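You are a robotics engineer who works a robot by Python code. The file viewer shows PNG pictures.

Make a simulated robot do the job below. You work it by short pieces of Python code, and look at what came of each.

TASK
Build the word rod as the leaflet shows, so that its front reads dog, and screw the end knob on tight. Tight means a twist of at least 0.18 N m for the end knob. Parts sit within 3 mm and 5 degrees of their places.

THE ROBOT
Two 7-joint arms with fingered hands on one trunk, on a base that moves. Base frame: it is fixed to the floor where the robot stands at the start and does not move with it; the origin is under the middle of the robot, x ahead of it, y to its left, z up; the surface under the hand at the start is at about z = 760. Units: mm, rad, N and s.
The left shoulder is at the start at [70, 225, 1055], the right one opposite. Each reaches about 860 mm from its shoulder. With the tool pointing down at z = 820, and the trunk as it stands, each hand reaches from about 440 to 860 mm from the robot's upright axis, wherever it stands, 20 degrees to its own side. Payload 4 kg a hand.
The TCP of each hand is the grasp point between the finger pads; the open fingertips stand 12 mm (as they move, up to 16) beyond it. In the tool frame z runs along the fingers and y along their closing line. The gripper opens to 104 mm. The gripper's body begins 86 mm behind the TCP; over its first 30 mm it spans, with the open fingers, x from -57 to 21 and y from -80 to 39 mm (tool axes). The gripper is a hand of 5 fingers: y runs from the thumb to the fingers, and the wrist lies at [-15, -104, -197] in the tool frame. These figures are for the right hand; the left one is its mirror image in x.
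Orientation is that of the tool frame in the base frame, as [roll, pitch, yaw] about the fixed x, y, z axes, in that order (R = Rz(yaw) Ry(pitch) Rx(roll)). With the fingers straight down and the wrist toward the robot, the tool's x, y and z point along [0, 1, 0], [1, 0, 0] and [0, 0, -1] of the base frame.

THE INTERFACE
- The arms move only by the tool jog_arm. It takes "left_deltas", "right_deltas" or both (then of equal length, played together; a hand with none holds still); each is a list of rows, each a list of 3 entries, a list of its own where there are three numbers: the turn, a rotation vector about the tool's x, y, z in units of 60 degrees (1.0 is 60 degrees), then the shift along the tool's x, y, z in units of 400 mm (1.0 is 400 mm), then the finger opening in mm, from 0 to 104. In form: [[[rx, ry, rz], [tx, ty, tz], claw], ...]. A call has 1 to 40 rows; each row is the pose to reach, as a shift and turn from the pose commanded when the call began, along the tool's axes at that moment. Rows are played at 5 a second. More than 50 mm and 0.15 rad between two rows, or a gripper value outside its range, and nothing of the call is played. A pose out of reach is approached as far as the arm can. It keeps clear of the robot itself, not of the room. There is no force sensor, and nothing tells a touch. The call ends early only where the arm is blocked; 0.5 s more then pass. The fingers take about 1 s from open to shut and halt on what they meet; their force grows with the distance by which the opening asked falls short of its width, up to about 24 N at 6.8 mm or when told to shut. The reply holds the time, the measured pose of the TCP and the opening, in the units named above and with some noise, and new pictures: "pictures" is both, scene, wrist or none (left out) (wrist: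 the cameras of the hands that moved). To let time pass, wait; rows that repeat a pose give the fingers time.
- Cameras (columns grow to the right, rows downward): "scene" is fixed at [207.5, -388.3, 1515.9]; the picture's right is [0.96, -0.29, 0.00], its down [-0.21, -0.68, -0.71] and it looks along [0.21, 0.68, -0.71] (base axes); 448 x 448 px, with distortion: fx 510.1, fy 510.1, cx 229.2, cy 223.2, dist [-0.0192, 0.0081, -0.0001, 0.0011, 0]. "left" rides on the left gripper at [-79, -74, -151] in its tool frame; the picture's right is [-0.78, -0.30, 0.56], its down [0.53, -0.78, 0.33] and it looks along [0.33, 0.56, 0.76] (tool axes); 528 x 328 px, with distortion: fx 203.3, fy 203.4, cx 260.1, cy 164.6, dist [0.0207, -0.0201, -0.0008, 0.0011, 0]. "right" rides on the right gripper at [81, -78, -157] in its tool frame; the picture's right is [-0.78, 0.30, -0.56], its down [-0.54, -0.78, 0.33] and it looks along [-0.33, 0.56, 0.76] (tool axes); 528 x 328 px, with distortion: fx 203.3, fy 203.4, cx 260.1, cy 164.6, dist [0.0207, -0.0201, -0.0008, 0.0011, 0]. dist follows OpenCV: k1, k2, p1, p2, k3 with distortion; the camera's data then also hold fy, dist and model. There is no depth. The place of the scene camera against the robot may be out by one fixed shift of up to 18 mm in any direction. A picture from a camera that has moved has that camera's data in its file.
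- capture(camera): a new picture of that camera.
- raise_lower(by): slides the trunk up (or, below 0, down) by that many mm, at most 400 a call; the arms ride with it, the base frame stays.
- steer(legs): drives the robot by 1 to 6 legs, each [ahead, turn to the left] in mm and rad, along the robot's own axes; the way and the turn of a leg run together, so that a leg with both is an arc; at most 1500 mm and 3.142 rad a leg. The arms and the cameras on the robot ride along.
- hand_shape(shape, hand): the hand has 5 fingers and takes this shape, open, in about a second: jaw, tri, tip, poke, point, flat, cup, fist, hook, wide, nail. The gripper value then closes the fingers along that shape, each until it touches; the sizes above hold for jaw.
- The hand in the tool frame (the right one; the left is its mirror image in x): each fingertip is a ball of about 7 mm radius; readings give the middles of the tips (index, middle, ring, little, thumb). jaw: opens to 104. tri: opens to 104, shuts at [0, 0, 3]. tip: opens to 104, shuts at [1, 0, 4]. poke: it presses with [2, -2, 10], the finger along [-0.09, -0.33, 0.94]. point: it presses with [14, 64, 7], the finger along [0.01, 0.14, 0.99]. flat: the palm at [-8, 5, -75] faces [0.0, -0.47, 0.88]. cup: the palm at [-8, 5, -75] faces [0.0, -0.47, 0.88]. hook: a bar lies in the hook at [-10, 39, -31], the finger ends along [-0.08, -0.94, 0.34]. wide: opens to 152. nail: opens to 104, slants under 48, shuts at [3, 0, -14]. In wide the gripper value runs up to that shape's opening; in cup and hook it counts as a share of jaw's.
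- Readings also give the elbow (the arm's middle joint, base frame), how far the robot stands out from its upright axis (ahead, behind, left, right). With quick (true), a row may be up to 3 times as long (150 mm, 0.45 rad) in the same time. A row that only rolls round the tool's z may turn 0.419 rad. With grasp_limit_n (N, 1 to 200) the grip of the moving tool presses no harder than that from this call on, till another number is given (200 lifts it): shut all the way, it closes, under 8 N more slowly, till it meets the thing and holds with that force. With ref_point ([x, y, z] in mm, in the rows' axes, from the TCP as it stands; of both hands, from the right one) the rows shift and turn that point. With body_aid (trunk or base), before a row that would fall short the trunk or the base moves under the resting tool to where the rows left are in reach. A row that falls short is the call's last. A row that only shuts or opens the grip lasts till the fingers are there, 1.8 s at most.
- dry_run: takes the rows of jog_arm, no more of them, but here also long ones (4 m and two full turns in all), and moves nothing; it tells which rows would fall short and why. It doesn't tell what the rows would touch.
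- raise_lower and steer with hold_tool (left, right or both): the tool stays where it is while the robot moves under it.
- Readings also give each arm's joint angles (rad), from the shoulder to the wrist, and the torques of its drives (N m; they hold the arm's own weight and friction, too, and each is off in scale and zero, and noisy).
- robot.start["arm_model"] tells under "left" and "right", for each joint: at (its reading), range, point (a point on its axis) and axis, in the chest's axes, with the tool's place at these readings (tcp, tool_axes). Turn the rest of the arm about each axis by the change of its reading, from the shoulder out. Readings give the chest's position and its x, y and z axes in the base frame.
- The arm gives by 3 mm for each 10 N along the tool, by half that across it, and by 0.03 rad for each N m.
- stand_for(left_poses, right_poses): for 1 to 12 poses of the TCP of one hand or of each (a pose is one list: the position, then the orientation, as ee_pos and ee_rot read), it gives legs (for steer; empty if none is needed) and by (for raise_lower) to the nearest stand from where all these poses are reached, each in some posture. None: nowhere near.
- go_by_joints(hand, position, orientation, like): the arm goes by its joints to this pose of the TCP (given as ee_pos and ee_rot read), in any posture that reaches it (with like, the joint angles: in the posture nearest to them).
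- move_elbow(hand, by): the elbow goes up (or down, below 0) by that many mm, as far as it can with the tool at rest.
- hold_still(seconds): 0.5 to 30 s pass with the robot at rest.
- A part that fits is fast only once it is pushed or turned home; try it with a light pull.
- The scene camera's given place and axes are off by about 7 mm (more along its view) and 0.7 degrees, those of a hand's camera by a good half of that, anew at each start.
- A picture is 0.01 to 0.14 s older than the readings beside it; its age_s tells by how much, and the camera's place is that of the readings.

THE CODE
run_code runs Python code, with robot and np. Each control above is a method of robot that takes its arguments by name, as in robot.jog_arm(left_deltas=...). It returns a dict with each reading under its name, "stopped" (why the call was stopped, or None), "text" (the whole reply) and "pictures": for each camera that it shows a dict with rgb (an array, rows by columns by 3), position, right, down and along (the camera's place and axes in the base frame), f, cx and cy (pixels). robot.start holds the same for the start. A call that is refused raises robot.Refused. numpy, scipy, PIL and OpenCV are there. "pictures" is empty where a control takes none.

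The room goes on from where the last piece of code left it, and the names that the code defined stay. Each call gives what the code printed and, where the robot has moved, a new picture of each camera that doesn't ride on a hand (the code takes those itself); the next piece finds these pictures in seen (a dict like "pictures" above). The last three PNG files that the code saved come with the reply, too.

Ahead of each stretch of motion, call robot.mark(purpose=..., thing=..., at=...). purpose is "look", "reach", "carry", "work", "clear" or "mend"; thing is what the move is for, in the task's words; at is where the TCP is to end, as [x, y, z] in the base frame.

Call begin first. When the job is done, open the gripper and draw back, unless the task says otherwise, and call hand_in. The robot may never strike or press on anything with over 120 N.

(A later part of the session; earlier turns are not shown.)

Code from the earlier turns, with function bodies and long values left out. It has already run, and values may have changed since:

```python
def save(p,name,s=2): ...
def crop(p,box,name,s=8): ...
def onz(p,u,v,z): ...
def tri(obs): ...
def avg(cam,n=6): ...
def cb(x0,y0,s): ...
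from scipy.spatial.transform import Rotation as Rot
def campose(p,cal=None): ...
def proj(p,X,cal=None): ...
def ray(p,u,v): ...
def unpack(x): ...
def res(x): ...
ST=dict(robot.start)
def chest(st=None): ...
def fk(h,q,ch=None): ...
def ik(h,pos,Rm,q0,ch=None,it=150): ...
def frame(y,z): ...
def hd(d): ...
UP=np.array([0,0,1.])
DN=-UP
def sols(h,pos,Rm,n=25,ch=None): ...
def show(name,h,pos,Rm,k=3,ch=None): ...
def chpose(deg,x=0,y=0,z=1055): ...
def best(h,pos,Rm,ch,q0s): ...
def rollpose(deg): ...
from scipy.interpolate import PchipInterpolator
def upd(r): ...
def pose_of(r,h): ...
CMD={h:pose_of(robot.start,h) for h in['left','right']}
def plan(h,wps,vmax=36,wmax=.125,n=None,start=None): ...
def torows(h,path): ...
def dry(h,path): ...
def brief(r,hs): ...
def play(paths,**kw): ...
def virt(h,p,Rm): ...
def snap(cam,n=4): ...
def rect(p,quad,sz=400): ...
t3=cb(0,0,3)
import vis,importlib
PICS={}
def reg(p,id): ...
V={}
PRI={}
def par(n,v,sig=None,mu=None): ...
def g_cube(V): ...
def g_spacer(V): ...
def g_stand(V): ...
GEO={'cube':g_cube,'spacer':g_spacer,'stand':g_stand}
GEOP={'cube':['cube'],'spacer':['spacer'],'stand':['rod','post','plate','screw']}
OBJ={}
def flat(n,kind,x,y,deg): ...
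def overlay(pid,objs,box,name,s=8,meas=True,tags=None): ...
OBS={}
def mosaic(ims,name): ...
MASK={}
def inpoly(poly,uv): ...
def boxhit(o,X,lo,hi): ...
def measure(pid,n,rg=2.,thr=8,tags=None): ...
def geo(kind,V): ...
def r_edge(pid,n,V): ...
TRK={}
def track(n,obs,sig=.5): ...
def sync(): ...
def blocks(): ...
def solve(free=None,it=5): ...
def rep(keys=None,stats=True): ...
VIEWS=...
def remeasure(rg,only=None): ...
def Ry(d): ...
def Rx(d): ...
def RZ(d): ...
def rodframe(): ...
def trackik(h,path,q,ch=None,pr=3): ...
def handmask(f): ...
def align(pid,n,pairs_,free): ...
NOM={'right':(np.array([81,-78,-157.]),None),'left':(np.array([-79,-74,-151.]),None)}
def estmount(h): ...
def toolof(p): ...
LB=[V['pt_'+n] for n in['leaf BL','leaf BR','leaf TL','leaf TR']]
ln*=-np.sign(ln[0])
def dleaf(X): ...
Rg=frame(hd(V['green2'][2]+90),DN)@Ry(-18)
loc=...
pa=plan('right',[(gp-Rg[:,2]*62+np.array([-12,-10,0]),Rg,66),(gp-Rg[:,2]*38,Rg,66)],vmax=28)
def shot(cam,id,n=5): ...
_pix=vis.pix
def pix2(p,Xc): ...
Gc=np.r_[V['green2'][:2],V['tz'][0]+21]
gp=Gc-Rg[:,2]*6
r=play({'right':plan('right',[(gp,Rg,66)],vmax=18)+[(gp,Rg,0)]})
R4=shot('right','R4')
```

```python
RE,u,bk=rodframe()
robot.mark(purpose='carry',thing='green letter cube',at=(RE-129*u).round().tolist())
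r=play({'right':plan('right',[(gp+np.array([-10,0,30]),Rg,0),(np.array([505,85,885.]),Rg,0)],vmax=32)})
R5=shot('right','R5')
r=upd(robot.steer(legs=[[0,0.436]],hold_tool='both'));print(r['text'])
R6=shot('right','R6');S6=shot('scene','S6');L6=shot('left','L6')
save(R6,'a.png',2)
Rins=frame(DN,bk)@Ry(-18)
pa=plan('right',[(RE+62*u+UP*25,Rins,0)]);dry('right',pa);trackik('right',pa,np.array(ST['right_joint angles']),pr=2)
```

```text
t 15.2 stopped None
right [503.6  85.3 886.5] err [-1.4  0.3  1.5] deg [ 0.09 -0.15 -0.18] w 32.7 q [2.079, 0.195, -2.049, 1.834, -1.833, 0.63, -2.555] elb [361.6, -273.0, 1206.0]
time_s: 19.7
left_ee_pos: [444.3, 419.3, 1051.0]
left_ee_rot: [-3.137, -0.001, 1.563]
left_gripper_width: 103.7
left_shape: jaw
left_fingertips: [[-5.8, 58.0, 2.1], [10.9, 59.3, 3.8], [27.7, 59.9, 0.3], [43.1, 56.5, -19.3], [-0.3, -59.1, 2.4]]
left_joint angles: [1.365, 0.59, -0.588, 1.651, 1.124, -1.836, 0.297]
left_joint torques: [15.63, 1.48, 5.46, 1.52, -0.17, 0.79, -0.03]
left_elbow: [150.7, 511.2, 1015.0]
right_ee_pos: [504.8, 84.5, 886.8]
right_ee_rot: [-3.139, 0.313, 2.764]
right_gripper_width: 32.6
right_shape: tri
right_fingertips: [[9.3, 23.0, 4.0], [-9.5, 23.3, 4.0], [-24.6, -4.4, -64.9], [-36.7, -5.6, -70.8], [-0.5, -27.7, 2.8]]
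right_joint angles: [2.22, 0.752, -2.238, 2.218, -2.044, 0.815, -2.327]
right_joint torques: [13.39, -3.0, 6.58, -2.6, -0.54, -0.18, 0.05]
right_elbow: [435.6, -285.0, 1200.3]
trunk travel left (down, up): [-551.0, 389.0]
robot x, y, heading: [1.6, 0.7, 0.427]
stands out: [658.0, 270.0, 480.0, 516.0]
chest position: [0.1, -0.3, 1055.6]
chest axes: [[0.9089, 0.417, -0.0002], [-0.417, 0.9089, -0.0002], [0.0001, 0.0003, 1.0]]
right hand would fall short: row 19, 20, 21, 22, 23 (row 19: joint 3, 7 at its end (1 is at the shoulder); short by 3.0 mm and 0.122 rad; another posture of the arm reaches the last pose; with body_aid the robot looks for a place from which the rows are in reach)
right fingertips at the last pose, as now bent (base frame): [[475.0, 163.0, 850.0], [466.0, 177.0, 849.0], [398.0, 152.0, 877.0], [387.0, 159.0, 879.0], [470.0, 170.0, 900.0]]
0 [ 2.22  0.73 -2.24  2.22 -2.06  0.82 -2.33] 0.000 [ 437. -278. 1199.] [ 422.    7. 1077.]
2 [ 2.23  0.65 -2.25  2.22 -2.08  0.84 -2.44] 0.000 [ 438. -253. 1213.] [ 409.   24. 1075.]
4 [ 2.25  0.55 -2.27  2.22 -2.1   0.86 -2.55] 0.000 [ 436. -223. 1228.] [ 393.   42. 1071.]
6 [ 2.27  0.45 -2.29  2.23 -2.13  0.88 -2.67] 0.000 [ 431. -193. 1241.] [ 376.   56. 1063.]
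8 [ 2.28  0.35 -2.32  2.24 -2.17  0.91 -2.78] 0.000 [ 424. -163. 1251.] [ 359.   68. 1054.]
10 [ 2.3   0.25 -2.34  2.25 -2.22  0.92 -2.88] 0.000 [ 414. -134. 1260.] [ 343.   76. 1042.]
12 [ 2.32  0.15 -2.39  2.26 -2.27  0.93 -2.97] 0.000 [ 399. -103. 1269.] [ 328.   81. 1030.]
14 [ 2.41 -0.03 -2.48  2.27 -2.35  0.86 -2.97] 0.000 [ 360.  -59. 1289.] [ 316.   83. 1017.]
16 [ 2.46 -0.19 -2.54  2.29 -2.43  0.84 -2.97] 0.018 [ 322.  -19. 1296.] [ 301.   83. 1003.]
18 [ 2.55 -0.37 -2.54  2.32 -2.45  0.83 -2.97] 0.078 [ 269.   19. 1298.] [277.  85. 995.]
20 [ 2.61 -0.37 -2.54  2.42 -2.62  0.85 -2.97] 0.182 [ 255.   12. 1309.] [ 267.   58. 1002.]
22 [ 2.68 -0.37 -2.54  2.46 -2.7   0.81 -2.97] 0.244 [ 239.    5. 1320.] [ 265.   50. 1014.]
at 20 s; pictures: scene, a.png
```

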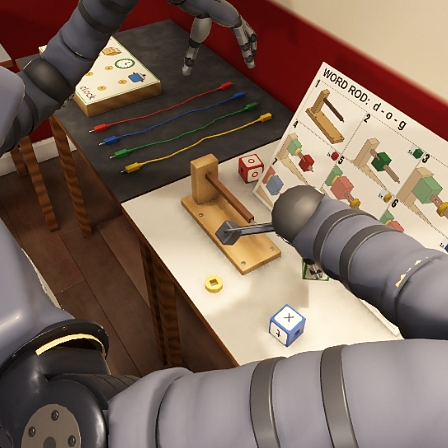

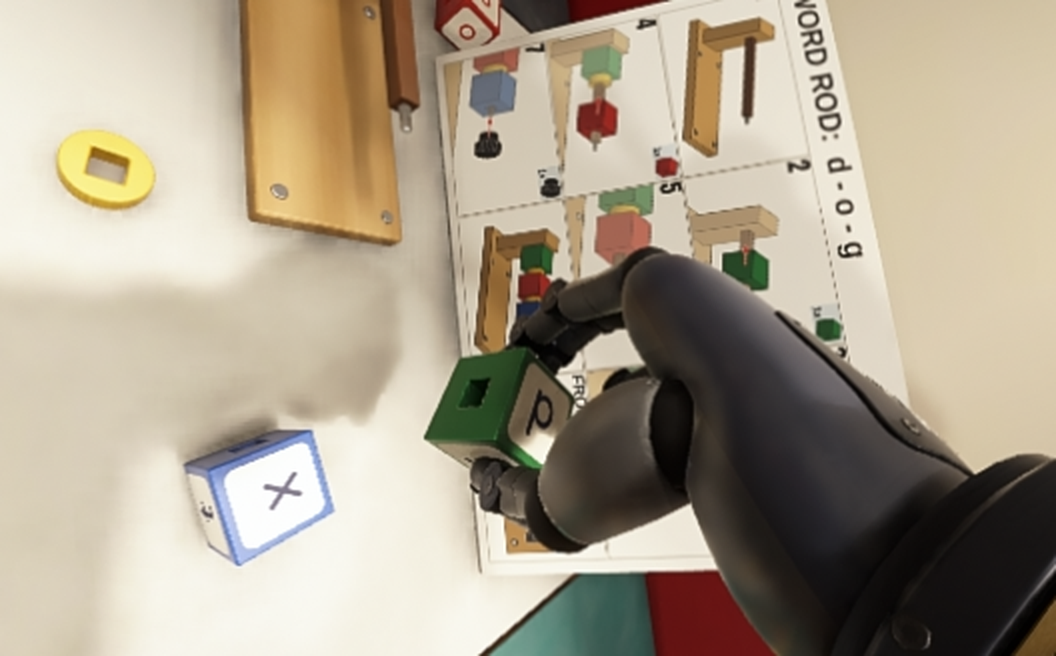

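```python
for h in CMD: print(h,pose_of(ST,h)[0]-CMD[h][0],np.degrees(Rot.from_matrix(pose_of(ST,h)[1]@CMD[h][1].T).as_rotvec()))
q0=np.array(ST['right_joint angles']);tgt=RE+66*u+UP*45
for qi in([1.9,.3,-2.1,2.1,.4,-1.2,-1.0],[1.6,.35,-1.9,2.1,.4,-1.4,-1.3],[1.2,.3,-1.6,2.1,.2,-1.5,-1.6]):
    q1,e,pp=ik('right',tgt,Rins,qi);print('q1',q1,e,pp[3])
    for f in np.linspace(0,1,9):
        p,Rm,pp,_=fk('right',q0+(q1-q0)*f);print('  ',p.round(),Rm[:,2],'dleaf %.0f'%dleaf(p)[0],'wr',pp[5].round())
    trackik('right',plan('right',[(RE+40*u,Rins,0),(RE-129*u,Rins,0)],start=(tgt,Rins)),q1,pr=4)
```

```text
left [ 3.3 -4.   0.9] [ 0.06  0.23 -0.4 ]
right [-0.2 -0.5  1.8] [-0.11  0.11 -0.1 ]
q1 [ 1.94  0.33 -2.14  2.34  0.6  -1.38 -1.01] 1.691104305309395e-06 [ 468.04 -131.94 1160.22]
   [505.  82. 886.] [ 0.28 -0.12 -0.95] dleaf 136 wr [ 424.    3. 1079.]
   [400. 128. 875.] [-0.21  0.06 -0.98] dleaf 207 wr [ 410.   15. 1068.]
   [319. 173. 906.] [-0.62  0.26 -0.74] dleaf 279 wr [ 396.   26. 1057.]
   [282. 216. 956.] [-0.81  0.48 -0.34] dleaf 325 wr [ 381.   36. 1046.]
   [293. 253. 998.] [-0.7   0.71  0.05] dleaf 328 wr [ 366.   45. 1035.]
   [ 338.  276. 1011.] [-0.36  0.88  0.3 ] dleaf 291 wr [ 349.   53. 1024.]
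   [397. 272. 988.] [0.1  0.94 0.33] dleaf 232 wr [ 332.   59. 1014.]
   [445. 234. 940.] [0.53 0.83 0.19] dleaf 177 wr [ 314.   64. 1005.]
   [468. 166. 891.] [0.83 0.56 0.  ] dleaf 149 wr [296.  68. 996.]
0 [ 1.92  0.31 -2.15  2.33  0.58 -1.39 -1.  ] 0.000 [ 469. -126. 1154.] [296.  71. 988.]
4 [ 1.78  0.06 -2.1   2.07  0.61 -1.41 -0.99] 0.000 [ 454.  -42. 1115.] [273. 150. 951.]
8 [ 1.72 -0.21 -2.02  1.7   0.73 -1.38 -1.1 ] 0.000 [ 409.   36. 1094.] [243. 255. 951.]
q1 [ 1.65  0.45 -1.88  2.34  0.52 -1.55 -1.28] 9.955924553277003e-05 [ 487.39 -164.21 1073.71]
   [505.  82. 886.] [ 0.28 -0.12 -0.95] dleaf 136 wr [ 424.    3. 1079.]
   [395. 135. 877.] [-0.22  0.09 -0.97] dleaf 210 wr [ 410.   15. 1065.]
   [312. 183. 916.] [-0.64  0.3  -0.71] dleaf 288 wr [ 396.   26. 1052.]
   [277. 225. 978.] [-0.82  0.51 -0.27] dleaf 338 wr [ 381.   36. 1040.]
   [ 296.  258. 1030.] [-0.7   0.7   0.17] dleaf 341 wr [ 365.   45. 1028.]
   [ 350.  274. 1046.] [-0.33  0.84  0.44] dleaf 299 wr [ 348.   52. 1018.]
   [ 413.  267. 1017.] [0.14 0.88 0.46] dleaf 234 wr [ 331.   59. 1009.]
   [457. 230. 956.] [0.56 0.78 0.28] dleaf 176 wr [ 314.   64. 1002.]
   [468. 166. 891.] [ 0.83  0.56 -0.  ] dleaf 149 wr [296.  68. 996.]
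0 [ 1.63  0.44 -1.89  2.33  0.5  -1.55 -1.27] 0.000 [ 487. -160. 1068.] [296.  71. 988.]
4 [ 1.53  0.17 -1.89  2.07  0.47 -1.56 -1.24] 0.000 [ 471.  -74. 1035.] [273. 150. 951.]
8 [ 1.49 -0.13 -1.83  1.7   0.54 -1.53 -1.31] 0.000 [ 425.   15. 1025.] [243. 255. 951.]
q1 [ 1.26  0.5  -1.52  2.34  0.37 -1.71 -1.62] 1.9359498152176806e-06 [ 475.05 -184.09  964.17]
   [505.  82. 886.] [ 0.28 -0.12 -0.95] dleaf 136 wr [ 424.    3. 1079.]
   [387. 145. 878.] [-0.22  0.12 -0.97] dleaf 215 wr [ 408.   18. 1061.]
   [297. 195. 926.] [-0.65  0.33 -0.69] dleaf 303 wr [ 392.   32. 1045.]
   [ 262.  234. 1001.] [-0.83  0.51 -0.22] dleaf 360 wr [ 374.   43. 1032.]
   [ 288.  260. 1064.] [-0.71  0.66  0.27] dleaf 364 wr [ 357.   51. 1020.]
   [ 353.  270. 1083.] [-0.32  0.76  0.57] dleaf 317 wr [ 340.   58. 1011.]
   [ 423.  259. 1048.] [0.17 0.79 0.59] dleaf 244 wr [ 323.   63. 1004.]
   [466. 224. 974.] [0.59 0.72 0.36] dleaf 179 wr [309.  66. 999.]
   [468. 166. 891.] [0.83 0.56 0.  ] dleaf 149 wr [296.  68. 996.]
0 [ 1.24  0.49 -1.54  2.33  0.35 -1.7  -1.61] 0.000 [ 474. -182.  960.] [296.  71. 988.]
4 [ 1.19  0.23 -1.6   2.07  0.26 -1.69 -1.58] 0.000 [ 455. -101.  934.] [273. 150. 951.]
8 [ 1.2  -0.09 -1.58  1.7   0.27 -1.65 -1.6 ] 0.000 [413.  -4. 936.] [243. 255. 951.]
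at 20 s; pictures: none, as the robot has not moved
```

```python
def eul(Rm): return Rot.from_matrix(Rm).as_euler('xyz').tolist()
q1,e,pp=ik('right',tgt,Rins,[1.45,.35,-1.75,2.1,.35,-1.5,-1.45]);print(q1,pp[3])
try:
    r=upd(robot.go_by_joints(hand='right',position=tgt.tolist(),orientation=eul(Rins),like=q1.tolist()))
    CMD['right']=(tgt.copy(),Rins.copy());brief(r,['right']);print(r['right_fingertips'])
    R7=shot('right','R7');S7=shot('scene','S7');L7=shot('left','L7');save(R7,'a.png',2);save(L7,'b.png',2)
except robot.Refused as e: print('refused',e)
```

```text
[ 1.48  0.49 -1.72  2.34  0.46 -1.63 -1.43] [ 486.58 -175.9  1024.25]
refused it found no way there; nothing moved
at 20 s; pictures: scene
```

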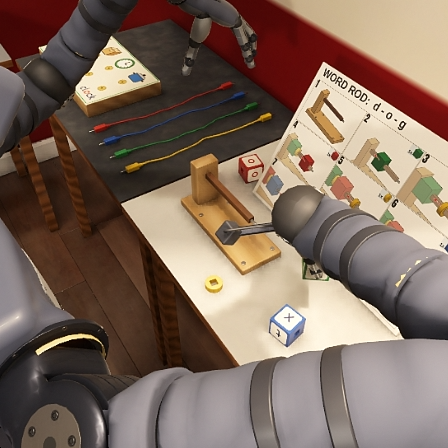

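```python
def jointpath(h,qs,claw,vmax=40,wmax=.13,N=None):
    qs=np.array(qs);s=np.r_[0,np.cumsum(np.linalg.norm(np.diff(qs,axis=0),axis=1))];f=PchipInterpolator(s,qs)
    ss=np.linspace(0,s[-1],200);F=[fk(h,f(x))[:2] for x in ss]
    dp=CMD[h][0]-F[0][0];dR=Rot.from_matrix(CMD[h][1]@F[0][1].T).as_rotvec()
    F=[(p+dp*(1-i/199),Rot.from_rotvec(dR*(1-i/199)).as_matrix()@Rm,claw) for i,(p,Rm) in enumerate(F)]
    return plan(h,F[1:],vmax,wmax,N)
q1,e,pp=ik('right',tgt,Rins,[1.65,.4,-1.88,2.3,.5,-1.5,-1.28])
cands={}
cands['lin']=[q0,q1]
def mid(f,j5,j6,j57):
    q=q0+(q1-q0)*f;q[4]=j5;q[5]=j6;q[6]=j57-j5;return q
s0=q0[4]+q0[6];s1=q1[4]+q1[6];print(s0,s1)
cands['tight']=[q0,mid(.3,-1.7,0,s0+.25*(s1-s0)),mid(.45,-1.2,-.45,s0+.42*(s1-s0)),mid(.7,-.1,-.8,s0+.75*(s1-s0)),q1]
for k,qs in cands.items():
    pa=jointpath('right',qs,0);print(k,len(pa))
    if len(pa)<=40:
        dry('right',pa);print(np.array([p[0] for p in pa[::3]]).round());trackik('right',pa,q0,pr=4)
```

```text
-4.371 -0.7453636479328938
lin 35
right hand would fall short: row 27, 28, 29, 30, 31, 32, 33, 34, 35 (row 27: the arm would meet the robot's body; short by 3.0 mm and 0.908 rad; another posture of the arm reaches the last pose; with body_aid the robot looks for a place from which the rows are in reach)
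right fingertips at the last pose, as now bent (base frame): [[476.0, 159.0, 870.0], [467.0, 173.0, 869.0], [399.0, 148.0, 897.0], [389.0, 155.0, 899.0], [471.0, 166.0, 920.0]]
[[ 499.   88.  883.]
 [ 428.  122.  873.]
 [ 359.  156.  886.]
 [ 308.  187.  919.]
 [ 281.  216.  961.]
 [ 280.  242. 1003.]
 [ 302.  262. 1034.]
 [ 341.  274. 1045.]
 [ 388.  274. 1032.]
 [ 431.  258.  997.]
 [ 460.  222.  946.]
 [ 468.  171.  896.]]
0 [ 2.21  0.74 -2.23  2.22 -2.04  0.8  -2.31] 0.000 [ 438. -280. 1196.] [ 422.    6. 1076.]
4 [ 2.09  0.74 -2.13  2.23 -1.77  0.6  -2.21] 0.000 [ 451. -272. 1173.] [ 411.   16. 1065.]
8 [ 1.96  0.73 -2.01  2.24 -1.54  0.39 -2.04] 0.000 [ 463. -263. 1146.] [ 398.   26. 1053.]
12 [ 1.9   0.69 -1.98  2.26 -1.61  0.12 -1.56] 0.000 [ 470. -249. 1134.] [ 385.   35. 1042.]
16 [ 1.35  0.7  -1.42  2.27 -2.16  0.33 -0.8 ] 0.000 [ 475. -247. 1000.] [ 371.   44. 1031.]
20 [ 0.94  0.55 -1.05  2.29 -2.5   0.6  -0.3 ] 0.000 [ 442. -218.  892.] [ 355.   51. 1021.]
24 [ 0.69  0.36 -0.85  2.3  -2.78  0.91  0.06] 0.000 [ 391. -182.  821.] [ 339.   57. 1012.]
28 [ 0.69  0.38 -0.79  2.32 -2.83  1.29  0.49] 0.155 [ 437. -228.  886.] [ 350.   41. 1016.]
32 [ 1.97  0.32 -2.17  2.34 -2.65  1.31  2.13] 0.000 [ 465. -133. 1170.] [301.  67. 997.]
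34 [ 1.96  0.31 -2.16  2.34 -2.53  1.37  2.15] 0.000 [ 465. -129. 1167.] [296.  68. 996.]
tight 36
right hand would fall short: row 28, 29, 30, 31, 32, 33, 34, 35, 36 (row 28: joint 5, 7 at its end (1 is at the shoulder); short by 3.0 mm and 0.803 rad; another posture of the arm reaches the last pose; with body_aid the robot looks for a place from which the rows are in reach)
right fingertips at the last pose, as now bent (base frame): [[476.0, 159.0, 870.0], [467.0, 173.0, 869.0], [399.0, 148.0, 897.0], [389.0, 155.0, 899.0], [471.0, 166.0, 920.0]]
[[ 500.   90.  884.]
 [ 436.  140.  883.]
 [ 367.  178.  901.]
 [ 308.  204.  938.]
 [ 271.  223.  991.]
 [ 270.  238. 1044.]
 [ 296.  254. 1071.]
 [ 334.  268. 1065.]
 [ 371.  276. 1035.]
 [ 406.  269.  992.]
 [ 440.  242.  945.]
 [ 464.  189.  902.]]
0 [ 2.2   0.75 -2.22  2.22 -2.06  0.8  -2.3 ] 0.000 [ 438. -281. 1195.] [ 422.    6. 1076.]
4 [ 2.05  0.75 -2.08  2.23 -1.96  0.56 -2.1 ] 0.000 [ 454. -273. 1164.] [ 410.   17. 1064.]
8 [ 1.92  0.74 -1.97  2.24 -1.76  0.3  -1.95] 0.000 [ 466. -264. 1135.] [ 397.   27. 1052.]
12 [ 1.8   0.72 -1.88  2.26 -1.49  0.03 -1.87] 0.000 [ 474. -253. 1110.] [ 384.   36. 1041.]
16 [ 1.81  0.67 -1.91  2.27 -1.13 -0.31 -1.8 ] 0.000 [ 477. -238. 1114.] [ 373.   43. 1033.]
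20 [ 1.83  0.62 -1.96  2.28 -0.72 -0.53 -1.73] 0.000 [ 479. -222. 1119.] [ 360.   49. 1024.]
24 [ 1.84  0.56 -1.99  2.29 -0.31 -0.7  -1.61] 0.000 [ 479. -205. 1125.] [ 347.   54. 1017.]
28 [ 1.82  0.51 -2.    2.31  0.07 -0.93 -1.47] 0.000 [ 481. -186. 1121.] [ 329.   60. 1008.]
32 [ 1.77  0.45 -1.98  2.33  0.4  -1.29 -1.3 ] 0.000 [ 484. -166. 1108.] [ 308.   66. 1000.]
35 [ 1.74  0.42 -1.96  2.34  0.55 -1.5  -1.2 ] 0.000 [ 484. -156. 1101.] [296.  68. 996.]
at 20 s; pictures: scene
```

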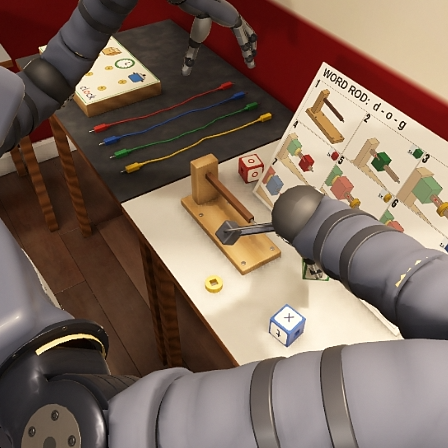

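```python
tgt=RE+68*u+UP*35
q1,e,pp=ik('right',tgt,Rins,[1.85,.36,-2.05,2.34,-2.58,1.42,2.02]);print(q1,e,pp[3])
okk=True
for f in np.linspace(0,1,11):
    p,Rm,pp,_=fk('right',q0+(q1-q0)*f);cam=p+Rm@NOM['right'][0];print('  ',p.round(),'cam',cam.round(),'dleaf %.0f %.0f'%tuple(dleaf([p,cam])),'rod end %.0f'%np.linalg.norm(p-RE-12*u))
trackik('right',plan('right',[(RE+40*u,Rins,0),(RE-129*u,Rins,0)],start=(tgt,Rins)),q1,pr=4)
```

```text
[ 1.82  0.38 -2.08  2.34 -2.6   1.44  2.05] 5.0829319288149e-06 [ 479.18 -143.57 1124.76]
   [505.  82. 886.] cam [ 360.   56. 1011.] dleaf 136 326 rod end 150
   [490.  95. 875.] cam [ 361.   92. 1018.] dleaf 140 320 rod end 131
   [480. 110. 867.] cam [ 372.  120. 1027.] dleaf 141 308 rod end 113
   [474. 127. 863.] cam [ 390.  137. 1037.] dleaf 140 295 rod end 94
   [471. 144. 863.] cam [ 409.  140. 1046.] dleaf 138 282 rod end 78
   [472. 158. 866.] cam [ 426.  130. 1051.] dleaf 135 273 rod end 66
   [474. 168. 871.] cam [ 437.  109. 1051.] dleaf 134 269 rod end 60
   [477. 173. 876.] cam [ 439.   81. 1042.] dleaf 133 269 rod end 59
   [477. 173. 881.] cam [ 431.   51. 1023.] dleaf 135 274 rod end 61
   [475. 170. 883.] cam [412.  25. 995.] dleaf 139 281 rod end 64
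   [469. 164. 881.] cam [384.   9. 959.] dleaf 144 291 rod end 66
0 [ 1.8   0.35 -2.09  2.32 -2.62  1.45  2.06] 0.000 [ 480. -136. 1118.] [296.  71. 977.]
4 [ 1.68  0.03 -2.01  1.99 -2.55  1.47  2.05] 0.000 [ 454.  -32. 1085.] [265. 176. 951.]
7 [ 1.64 -0.18 -1.95  1.7  -2.48  1.43  1.97] 0.000 [ 417.   28. 1071.] [243. 255. 951.]
at 20 s; pictures: none, as the robot has not moved
```

```python
tgt=RE+78*u+UP*35
q1,e,pp=ik('right',tgt,Rins,q1)
pa=jointpath('right',[q0,q1],0,wmax=.135)
pa=[(p+UP*15*np.sin(np.pi*(i+1)/len(pa)),Rm,c_) for i,(p,Rm,c_) in enumerate(pa)]
pa[-1]=(tgt,Rins,0);print(len(pa))
d=dry('right',pa)
if 'every row' in d['text']:
    r=play({'right':pa});print(r['right_fingertips'])
    R7=shot('right','R7');S7=shot('scene','S7');L7=shot('left','L7');save(R7,'a.png',2);save(L7,'b.png',2)
```

```text
31
right hand would fall short: row 26, 27, 28, 29, 30, 31 (row 26: joint 3, 7 at its end (1 is at the shoulder); short by 2.0 mm and 1.204 rad; another posture of the arm reaches the last pose; with body_aid the robot looks for a place from which the rows are in reach)
right fingertips at the last pose, as now bent (base frame): [[480.0, 147.0, 860.0], [470.0, 161.0, 859.0], [403.0, 136.0, 887.0], [392.0, 143.0, 889.0], [474.0, 154.0, 910.0]]
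at 20 s; pictures: scene
```

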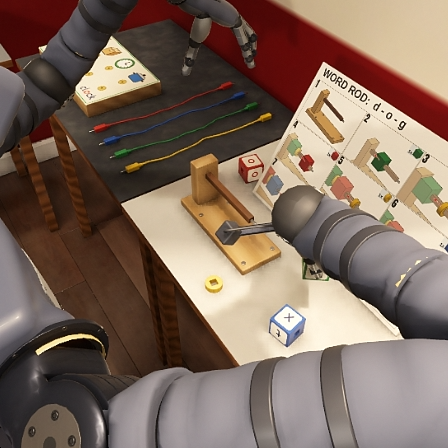

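```python
def torows(h,path):
    p0,R0=CMD[h];out=[];prev=np.zeros(3)
    for p,Rm,c_ in path:
        w=Rot.from_matrix(R0.T@Rm).as_rotvec();n=np.linalg.norm(w)
        if n>1e-9:
            w2=w*(1-2*np.pi/n)
            if np.linalg.norm(w2-prev)<np.linalg.norm(w-prev): w=w2
        prev=w;out.append([(w/np.radians(60)).tolist(),(R0.T@(p-p0)/400).tolist(),float(c_)])
    return out
print(np.array([x[0] for x in torows('right',pa)])[::2])
d=dry('right',pa);trackik('right',pa,q0,pr=3)
```

```text
[[ 0.    0.02  0.03]
 [ 0.02  0.13  0.21]
 [ 0.02  0.26  0.43]
 [ 0.02  0.39  0.64]
 [ 0.    0.52  0.86]
 [-0.02  0.65  1.07]
 [-0.06  0.79  1.28]
 [-0.1   0.94  1.48]
 [-0.15  1.09  1.67]
 [-0.2   1.26  1.86]
 [-0.25  1.44  2.03]
 [-0.29  1.63  2.19]
 [-0.34  1.83  2.34]
 [-0.37  2.05  2.48]
 [-0.38  2.29  2.6 ]
 [-0.38  2.41  2.66]]
every row is in reach
right fingertips at the last pose, as now bent (base frame): [[480.0, 147.0, 860.0], [470.0, 161.0, 859.0], [403.0, 136.0, 887.0], [392.0, 143.0, 889.0], [474.0, 154.0, 910.0]]
0 [ 2.21  0.74 -2.23  2.22 -2.06  0.83 -2.28] 0.000 [ 437. -281. 1197.] [ 422.    6. 1078.]
3 [ 2.14  0.74 -2.16  2.23 -2.09  0.93 -1.89] 0.000 [ 446. -274. 1184.] [ 412.   14. 1072.]
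6 [ 2.06  0.72 -2.08  2.25 -2.14  1.03 -1.46] 0.000 [ 455. -266. 1168.] [ 401.   22. 1064.]
9 [ 1.97  0.71 -2.01  2.26 -2.2   1.13 -1.04] 0.000 [ 464. -257. 1150.] [ 389.   29. 1056.]
12 [ 1.88  0.69 -1.93  2.28 -2.26  1.23 -0.61] 0.000 [ 471. -248. 1130.] [ 376.   36. 1047.]
15 [ 1.78  0.67 -1.86  2.3  -2.33  1.33 -0.2 ] 0.000 [ 478. -239. 1107.] [ 363.   41. 1038.]
18 [ 1.68  0.65 -1.79  2.31 -2.41  1.42  0.2 ] 0.000 [ 483. -230. 1080.] [ 350.   46. 1027.]
21 [ 1.56  0.63 -1.71  2.33 -2.51  1.51  0.58] 0.000 [ 485. -221. 1050.] [ 336.   50. 1017.]
24 [ 1.44  0.6  -1.64  2.34 -2.61  1.59  0.95] 0.000 [ 484. -212. 1017.] [ 322.   53. 1006.]
27 [ 1.31  0.57 -1.57  2.35 -2.72  1.65  1.29] 0.000 [ 478. -205.  981.] [309.  55. 994.]
30 [ 1.22  0.54 -1.52  2.36 -2.81  1.69  1.51] 0.000 [ 471. -201.  955.] [300.  56. 986.]
at 20 s; pictures: scene
```

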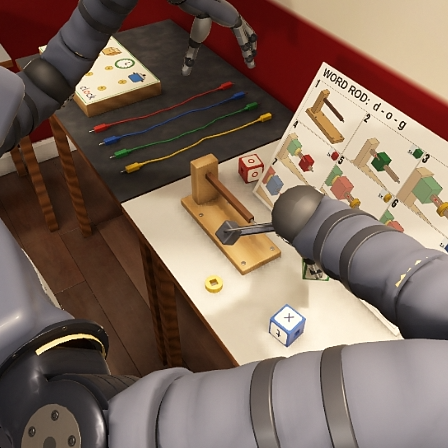

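```python
d=dry('right',pa+[(RE+40*u,Rins,0),(RE-30*u,Rins,0),(RE-80*u,Rins,0),(RE-132*u,Rins,0)])
if 'every row' in d['text']:
    r=play({'right':pa});print(r['right_fingertips'])
    R7=shot('right','R7');S7=shot('scene','S7');L7=shot('left','L7');save(R7,'a.png',2);save(L7,'b.png',2)
```

```text
every row is in reach
right fingertips at the last pose, as now bent (base frame): [[422.0, 349.0, 825.0], [412.0, 363.0, 824.0], [345.0, 338.0, 852.0], [334.0, 345.0, 854.0], [416.0, 356.0, 875.0]]
t 26.4 stopped None
right [471.3 151.9 883.4] err [-0.26 -2.45  2.04] deg [-0.26  0.18 -0.41] w 32.5 q [1.211, 0.545, -1.506, 2.368, -2.805, 1.702, 1.503] elb [468.8, -202.0, 956.3]
[[9.3, 23.0, 4.0], [-8.2, 23.2, 3.8], [-24.6, -4.4, -64.9], [-36.7, -5.6, -70.8], [1.4, -27.0, 2.5]]
at 26 s; pictures: scene, a.png, b.png
```

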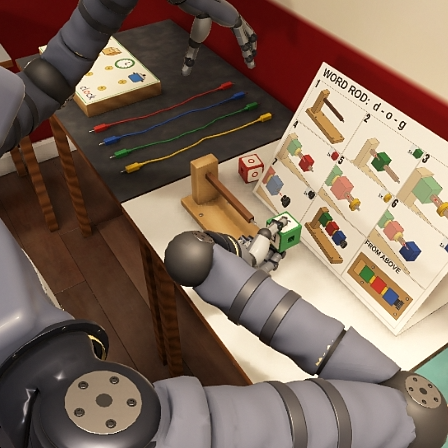

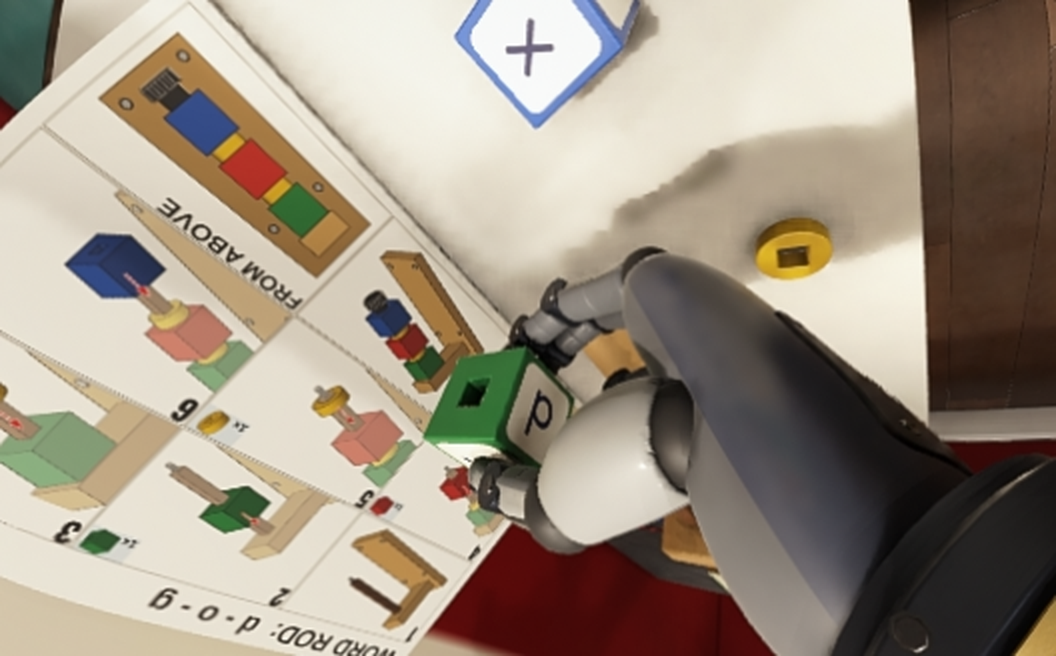

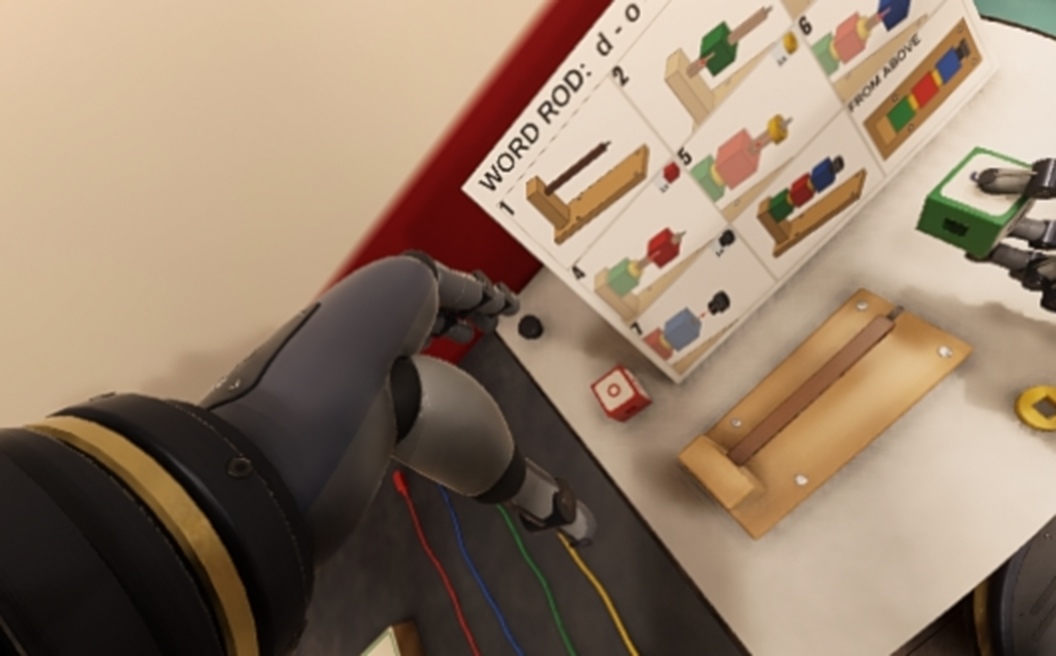

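```python
t2=cb(0,0,2)
def heldmask(): return [t2(*q) for q in[(506,344),(512,312),(552,275),(650,240),(1056,440),(1056,656),(760,656),(680,520),(575,558),(470,515),(463,458),(500,452),(535,460),(545,420),(575,390),(560,375),(530,345)]]
def free6(n,kind,t,Rm,sig=(5,5,5,5,5,5)):
    par(n,np.zeros(6),np.array(sig)*3);t=np.array(t,float);Rm=np.array(Rm)
    OBJ[n]=(kind,lambda V,p:(t+V[n][3:],rv(np.radians(V[n][:3]))@Rm),[n])
def truetool(p):
    t,Rm=toolof(p);k=V['pp_'+p['id']];c_=p['position'];dR=rv(k[:3]*1e-3)
    return c_+k[3:]+dR@(t-c_),dR@Rm
Rgo=Rg.T@RZ(V['green2'][2]);tgo=Rg.T@(Gc-gp)
t,Rm=toolof(R7);free6('g7','cube',t+Rm@tgo,Rm@Rgo)
for pid in['R4','R5','R6','R7']: MASK[pid]=[heldmask()]
MASK['L7','g7']=[[t2(*q) for q in[(968,165),(1056,150),(1056,320),(965,262),(1000,235),(1020,205),(970,195)]]]
VIEWS.update({'R5':['stand','blue','spA'],'R6':['stand','blue','spA'],'R7':['g7','blue','spA'],'L7':['g7','stand'],'L6':['stand'],'S7':['g7']})
for pid in['R5','R6']: MASK[pid].append([t2(*q) for q in[(420,440),(460,350),(530,340),(580,400),(480,480)]])
crop(S7,(240,190,320,270),'c.png',12)
mosaic([overlay('R7',['g7'],(200,150,300,260),None,7),overlay('L7',['g7'],(448,60,528,160),None,7)],'a.png')
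mosaic([overlay('S7',['g7'],(250,195,315,265),None,8),overlay('R6',['stand','spA','blue'],(10,0,230,290),None,3)],'b.png')
```

```text
at 26 s; pictures: c.png, a.png, b.png
```

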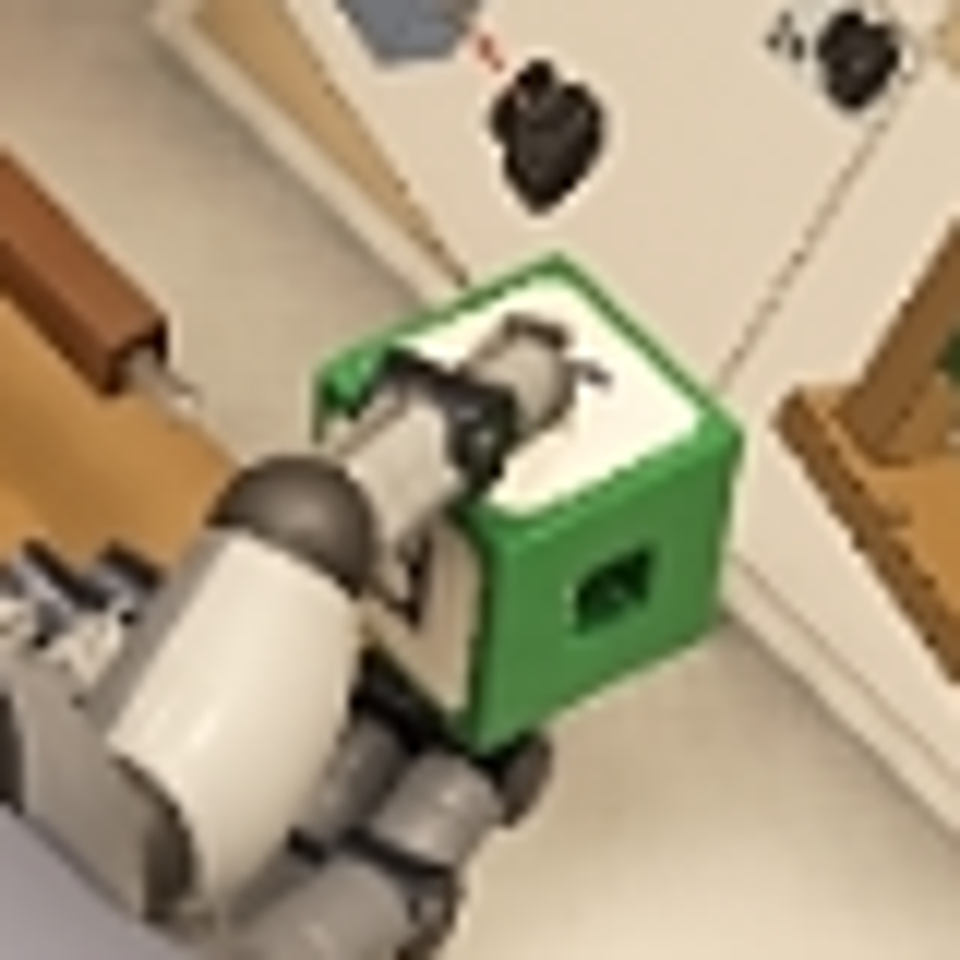

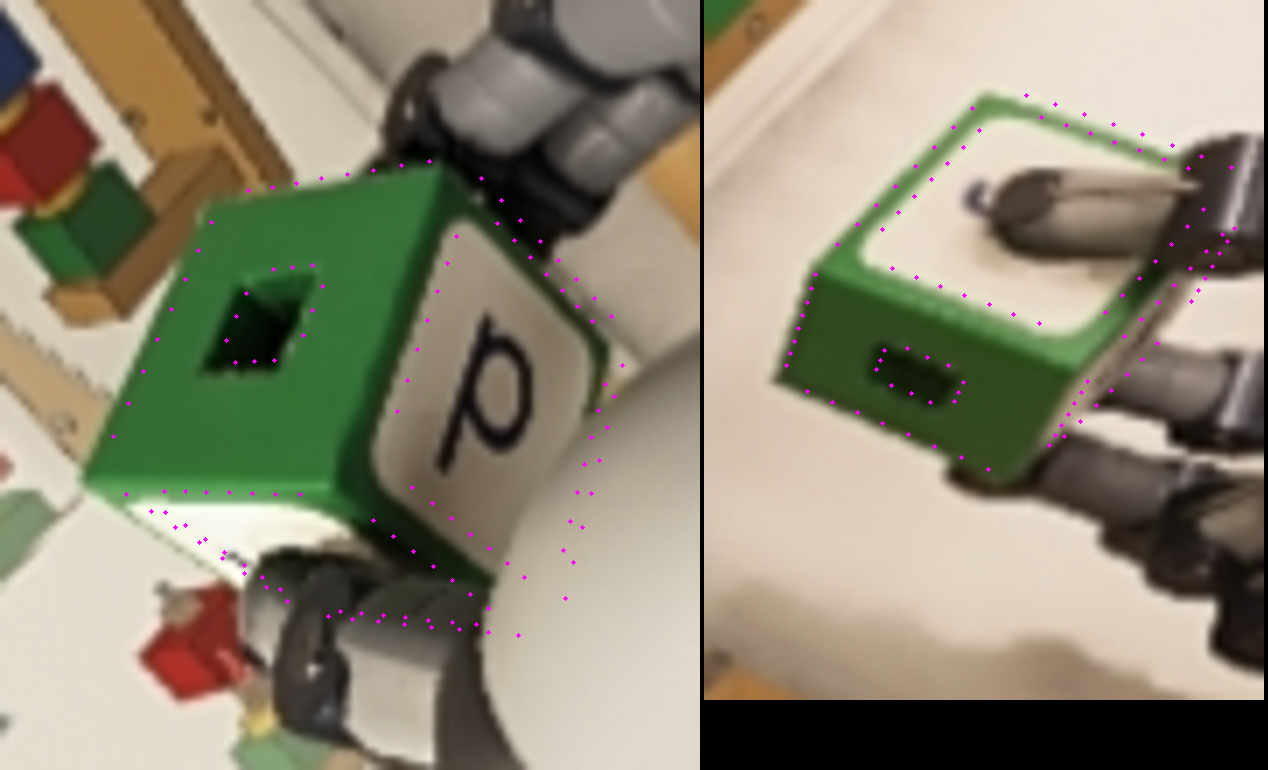

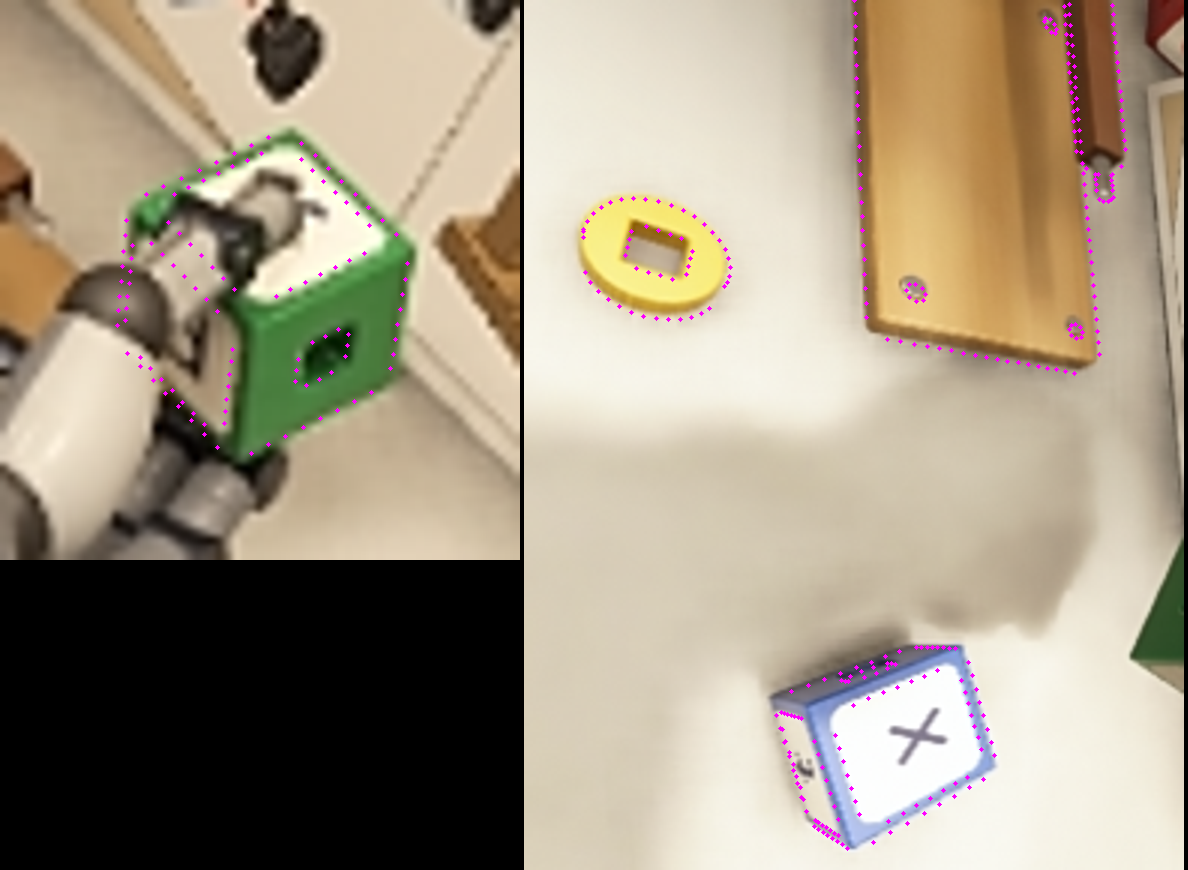

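```python
def camp2(p,V):
    c=V['cal_'+p['cam']];M=p['M'];o=p['position']+M@c[3:];M=M@rv(c[:3]*1e-3)
    k='pp_'+p['id']
    if k in V: o=o+V[k][3:];M=rv(V[k][:3]*1e-3)@M
    if 'odo' in p:
        d=V[p['odo']];Q=rv([0,0,d[2]*1e-3]);o=Q@o+[d[0],d[1],0];M=Q@M
    return o,M
vis.camp=camp2;camp=camp2
par('odo1',[0,0,0],[2,2,4]);ODO='odo1'
for pid in['R6','L6','R7','L7']: PICS[pid]['odo']='odo1'
_blocks=blocks
def blocks():
    out=[]
    for f,dep,rob in _blocks():
        ex=[PICS[k[3:]]['odo'] for k in dep if k.startswith('pp_') and k[3:] in PICS and 'odo' in PICS[k[3:]] and len(dep)>1]
        out.append((f,dep+ex,rob))
    return out
def shot(cam,id,n=5):
    p=reg(snap(cam,n),id)
    if cam!='scene': par('pp_'+id,np.zeros(6),[1.5,1.5,1.5,.8,.8,.8]);p['odo']=ODO
    return p
par('lab',[0.1],.4)
def g_cube(V):
    a,l,h,r,ax,lx=V['cube'];e=V['lab'][0];g=Geo();g.box([-ax,-a,-a],[ax,a,a],r,[8,8,8],'sil',3)
    for s in(-1,1):
        g.square([0,s*(a+e),0],1,s,l,4,7,'label',lx);g.square([0,0,s*(a+e)],2,s,lx,4,7,'label',l);g.square([s*ax,0,0],0,s,h,1.5,4,'hole')
    return g.done()
GEO['cube']=g_cube;GEOP['cube']=['cube','lab']
for k in list(OBS):
    if OBJ[k[1]][0]=='cube': OBS.pop(k)
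s12=cb(240,190,12)
MASK['S7']=[[s12(*q) for q in[(310,420),(385,335),(490,310),(590,330),(580,420),(500,490),(440,530),(380,620),(470,720),(440,760),(200,600)]]]
r7=cb(200,150,7)
MASK['R7'].append([r7(*q) for q in[(330,180),(380,140),(460,140),(560,260),(520,250),(440,175)]])
for n,q in {'n6':(183,409),'sp5':(330,400),'n3':(67,532),'n2':(276,596),'n5':(365,499),'red1x':(384,505),'above TL':(320,278),'above BL':(369,221)}.items(): TRK[n][0].append(('R7',*t2(*q)))
for n,q in {'sp5':None,'n2':(798,165),'n5':(671,188),'red1x':(667,166),'leaf BL':(435,57),'leaf BR':(481,573)}.items():
    if q: TRK[n][0].append(('R6',*t2(*q)))
new=['R5','R6','R7','L6','L7','S7']
remeasure(1.2)
for rg in(3,2):
    remeasure(rg,new);solve(['g7','odo1']+['pp_'+i for i in new],3)
for rg in(1.5,1.2): remeasure(rg);solve(it=3)
rep()
def inrod(n,p=None):
    t,Rm=OBJ[n][1](V,p);ts,Rs=OBJ['stand'][1](V,None);return Rs.T@(t-ts),Rs.T@Rm
t,Rm=inrod('g7');print(t);print(Rm)
mosaic([overlay('R7',['g7'],(200,150,300,260),None,7),overlay('L7',['g7'],(448,60,528,160),None,7)],'a.png')
mosaic([overlay('S7',['g7'],(250,195,315,265),None,8),overlay('R6',['stand','spA','blue'],(10,0,230,290),None,3)],'b.png')
```

```text
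cal_scene [-11.32  14.47  -2.55  -1.8    0.51  25.54] +- [0.9  1.36 1.41 1.25 0.99 2.16]
cal_left [  4.34   2.45  -0.32  -3.5    3.44 -13.66] +- [1.45 1.35 1.68 1.18 0.91 1.25]
cal_right [-7.22 -3.67  3.35  2.71 -1.92 13.08] +- [1.23 0.83 1.29 0.52 0.44 0.93]
bias_scene [0.01] +- [0.05]
bias_left [-0.01] +- [0.07]
bias_right [-0.04] +- [0.06]
tz [760.18] +- [0.93]
cube [20.6  17.15  6.48  0.59 20.85 17.17] +- [0.08 0.05 0.06 0.2  0.07 0.05]
spacer [16.13 10.28  6.67  0.58] +- [0.06 0.16 0.04 0.17]
rod [  6.11   1.35 149.88   2.74  11.79] +- [0.04 0.18 0.93 0.08 0.25]
post [23.19 24.66 27.54  0.99] +- [0.84 0.22 0.49 0.63]
plate [-188.51   41.7    45.27  -72.88    1.78   13.84] +- [0.61 0.28 0.18 0.27 0.44 0.34]
screw [-122.87   27.03   33.      3.28] +- [0.44 0.24 0.12 0.06]
green [506.23 -36.59 -33.15] +- [0.52 0.46 0.23]
blue [450.2   43.09 -62.47] +- [0.54 0.45 0.12]
red [526.5  441.66   5.15] +- [0.89 1.27 0.37]
spA [362.4  171.92   6.83] +- [0.69 0.66 0.7 ]
spB [427.92 -63.69 -55.54] +- [0.57 0.52 0.98]
stand [450.55 229.57 847.47 -74.17] +- [0.65 0.75 0.85 0.1 ]
green2 [562.74  43.26 -21.67] +- [0.57 0.46 0.18]
pp_R0 [ 0.51 -0.35 -0.6  -0.3   0.1  -0.5 ] +- [1.16 1.16 0.96 0.59 0.59 0.66]
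pp_R1 [ 0.1  -0.22  0.26  0.08 -0.24  0.86] +- [1.27 1.27 1.05 0.65 0.72 0.48]
pp_R2 [ 1.26 -0.14 -0.53  0.13  0.13 -0.78] +- [0.95 1.04 0.83 0.45 0.46 0.4 ]
pp_L0 [ 0.37  0.14  0.54  0.06  0.09 -0.59] +- [1.14 1.07 1.   0.55 0.58 0.49]
pp_L2 [ 0.06  0.06 -0.4  -0.04  0.27  0.12] +- [1.13 1.11 0.99 0.55 0.58 0.52]
pp_R3 [ 0.29  1.25 -0.19 -0.31 -0.41  0.73] +- [0.98 1.04 0.82 0.43 0.44 0.43]
pp_R4 [0. 0. 0. 0. 0. 0.] +- [1.5 1.5 1.5 0.8 0.8 0.8]
pp_R5 [-0.18  0.12  0.91  0.26  0.18  0.4 ] +- [1.06 1.12 0.83 0.45 0.47 0.37]
pp_R6 [ 0.48  0.19 -2.16 -0.01 -0.41 -0.11] +- [1.05 1.04 1.03 0.57 0.56 0.37]
pp_L6 [-0.55 -0.52 -0.36 -0.22 -0.04  0.2 ] +- [1.19 1.13 1.06 0.56 0.59 0.54]
pp_R7 [-1.   -2.21  2.76  0.42  0.33 -0.79] +- [1.23 1.13 1.2  0.64 0.64 0.63]
pp_L7 [-0.19  0.13 -0.06 -0.05 -0.07  0.52] +- [1.18 1.11 1.03 0.56 0.59 0.51]
g7 [ 0.32 -0.22  0.05  1.64  0.29  0.62] +- [0.21 0.18 0.2  0.6  0.59 0.83]
odo1 [ 0.89 -1.16  2.04] +- [0.59 0.72 1.03]
lab [0.5] +- [0.07]
{'S0/stand': (232, 0.09), 'S0/spA': (53, 0.12), 'S0/spB': (53, 0.1), 'L0/stand': (208, 0.1), 'L0/spA': (27, 0.07), 'R0/spB': (48, 0.22), 'R1/spB': (22, 0.19), 'R2/spB': (52, 0.08), 'R2/stand': (33, 0.22), 'L2/stand': (208, 0.11), 'R3/stand': (39, 0.09), 'S0/red': (101, 0.11), 'S0/green': (88, 0.13), 'S0/blue': (120, 0.11), 'L0/red': (92, 0.11), 'R0/green': (44, 0.19), 'R0/blue': (44, 0.15), 'R1/green': (88, 0.1), 'R1/blue': (71, 0.13), 'R2/green2': (81, 0.18), 'R2/blue': (104, 0.11), 'L2/green2': (120, 0.16), 'R3/green2': (104, 0.11), 'R3/blue': (52, 0.15), 'R5/stand': (120, 0.14), 'R5/blue': (76, 0.12), 'R5/spA': (52, 0.13), 'R6/stand': (119, 0.15), 'R6/blue': (76, 0.14), 'R6/spA': (52, 0.13), 'R7/g7': (71, 0.13), 'R7/blue': (51, 0.12), 'R7/spA': (54, 0.1), 'L7/g7': (62, 0.11), 'L7/stand': (194, 0.1), 'L6/stand':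 (195, 0.11), 'S7/g7': (73, 0.12)}
[79.46  6.59 36.26]
[[-1. -0. -0.]
 [ 0.  0. -1.]
 [ 0. -1. -0.]]
at 26 s; pictures: a.png, b.png
```

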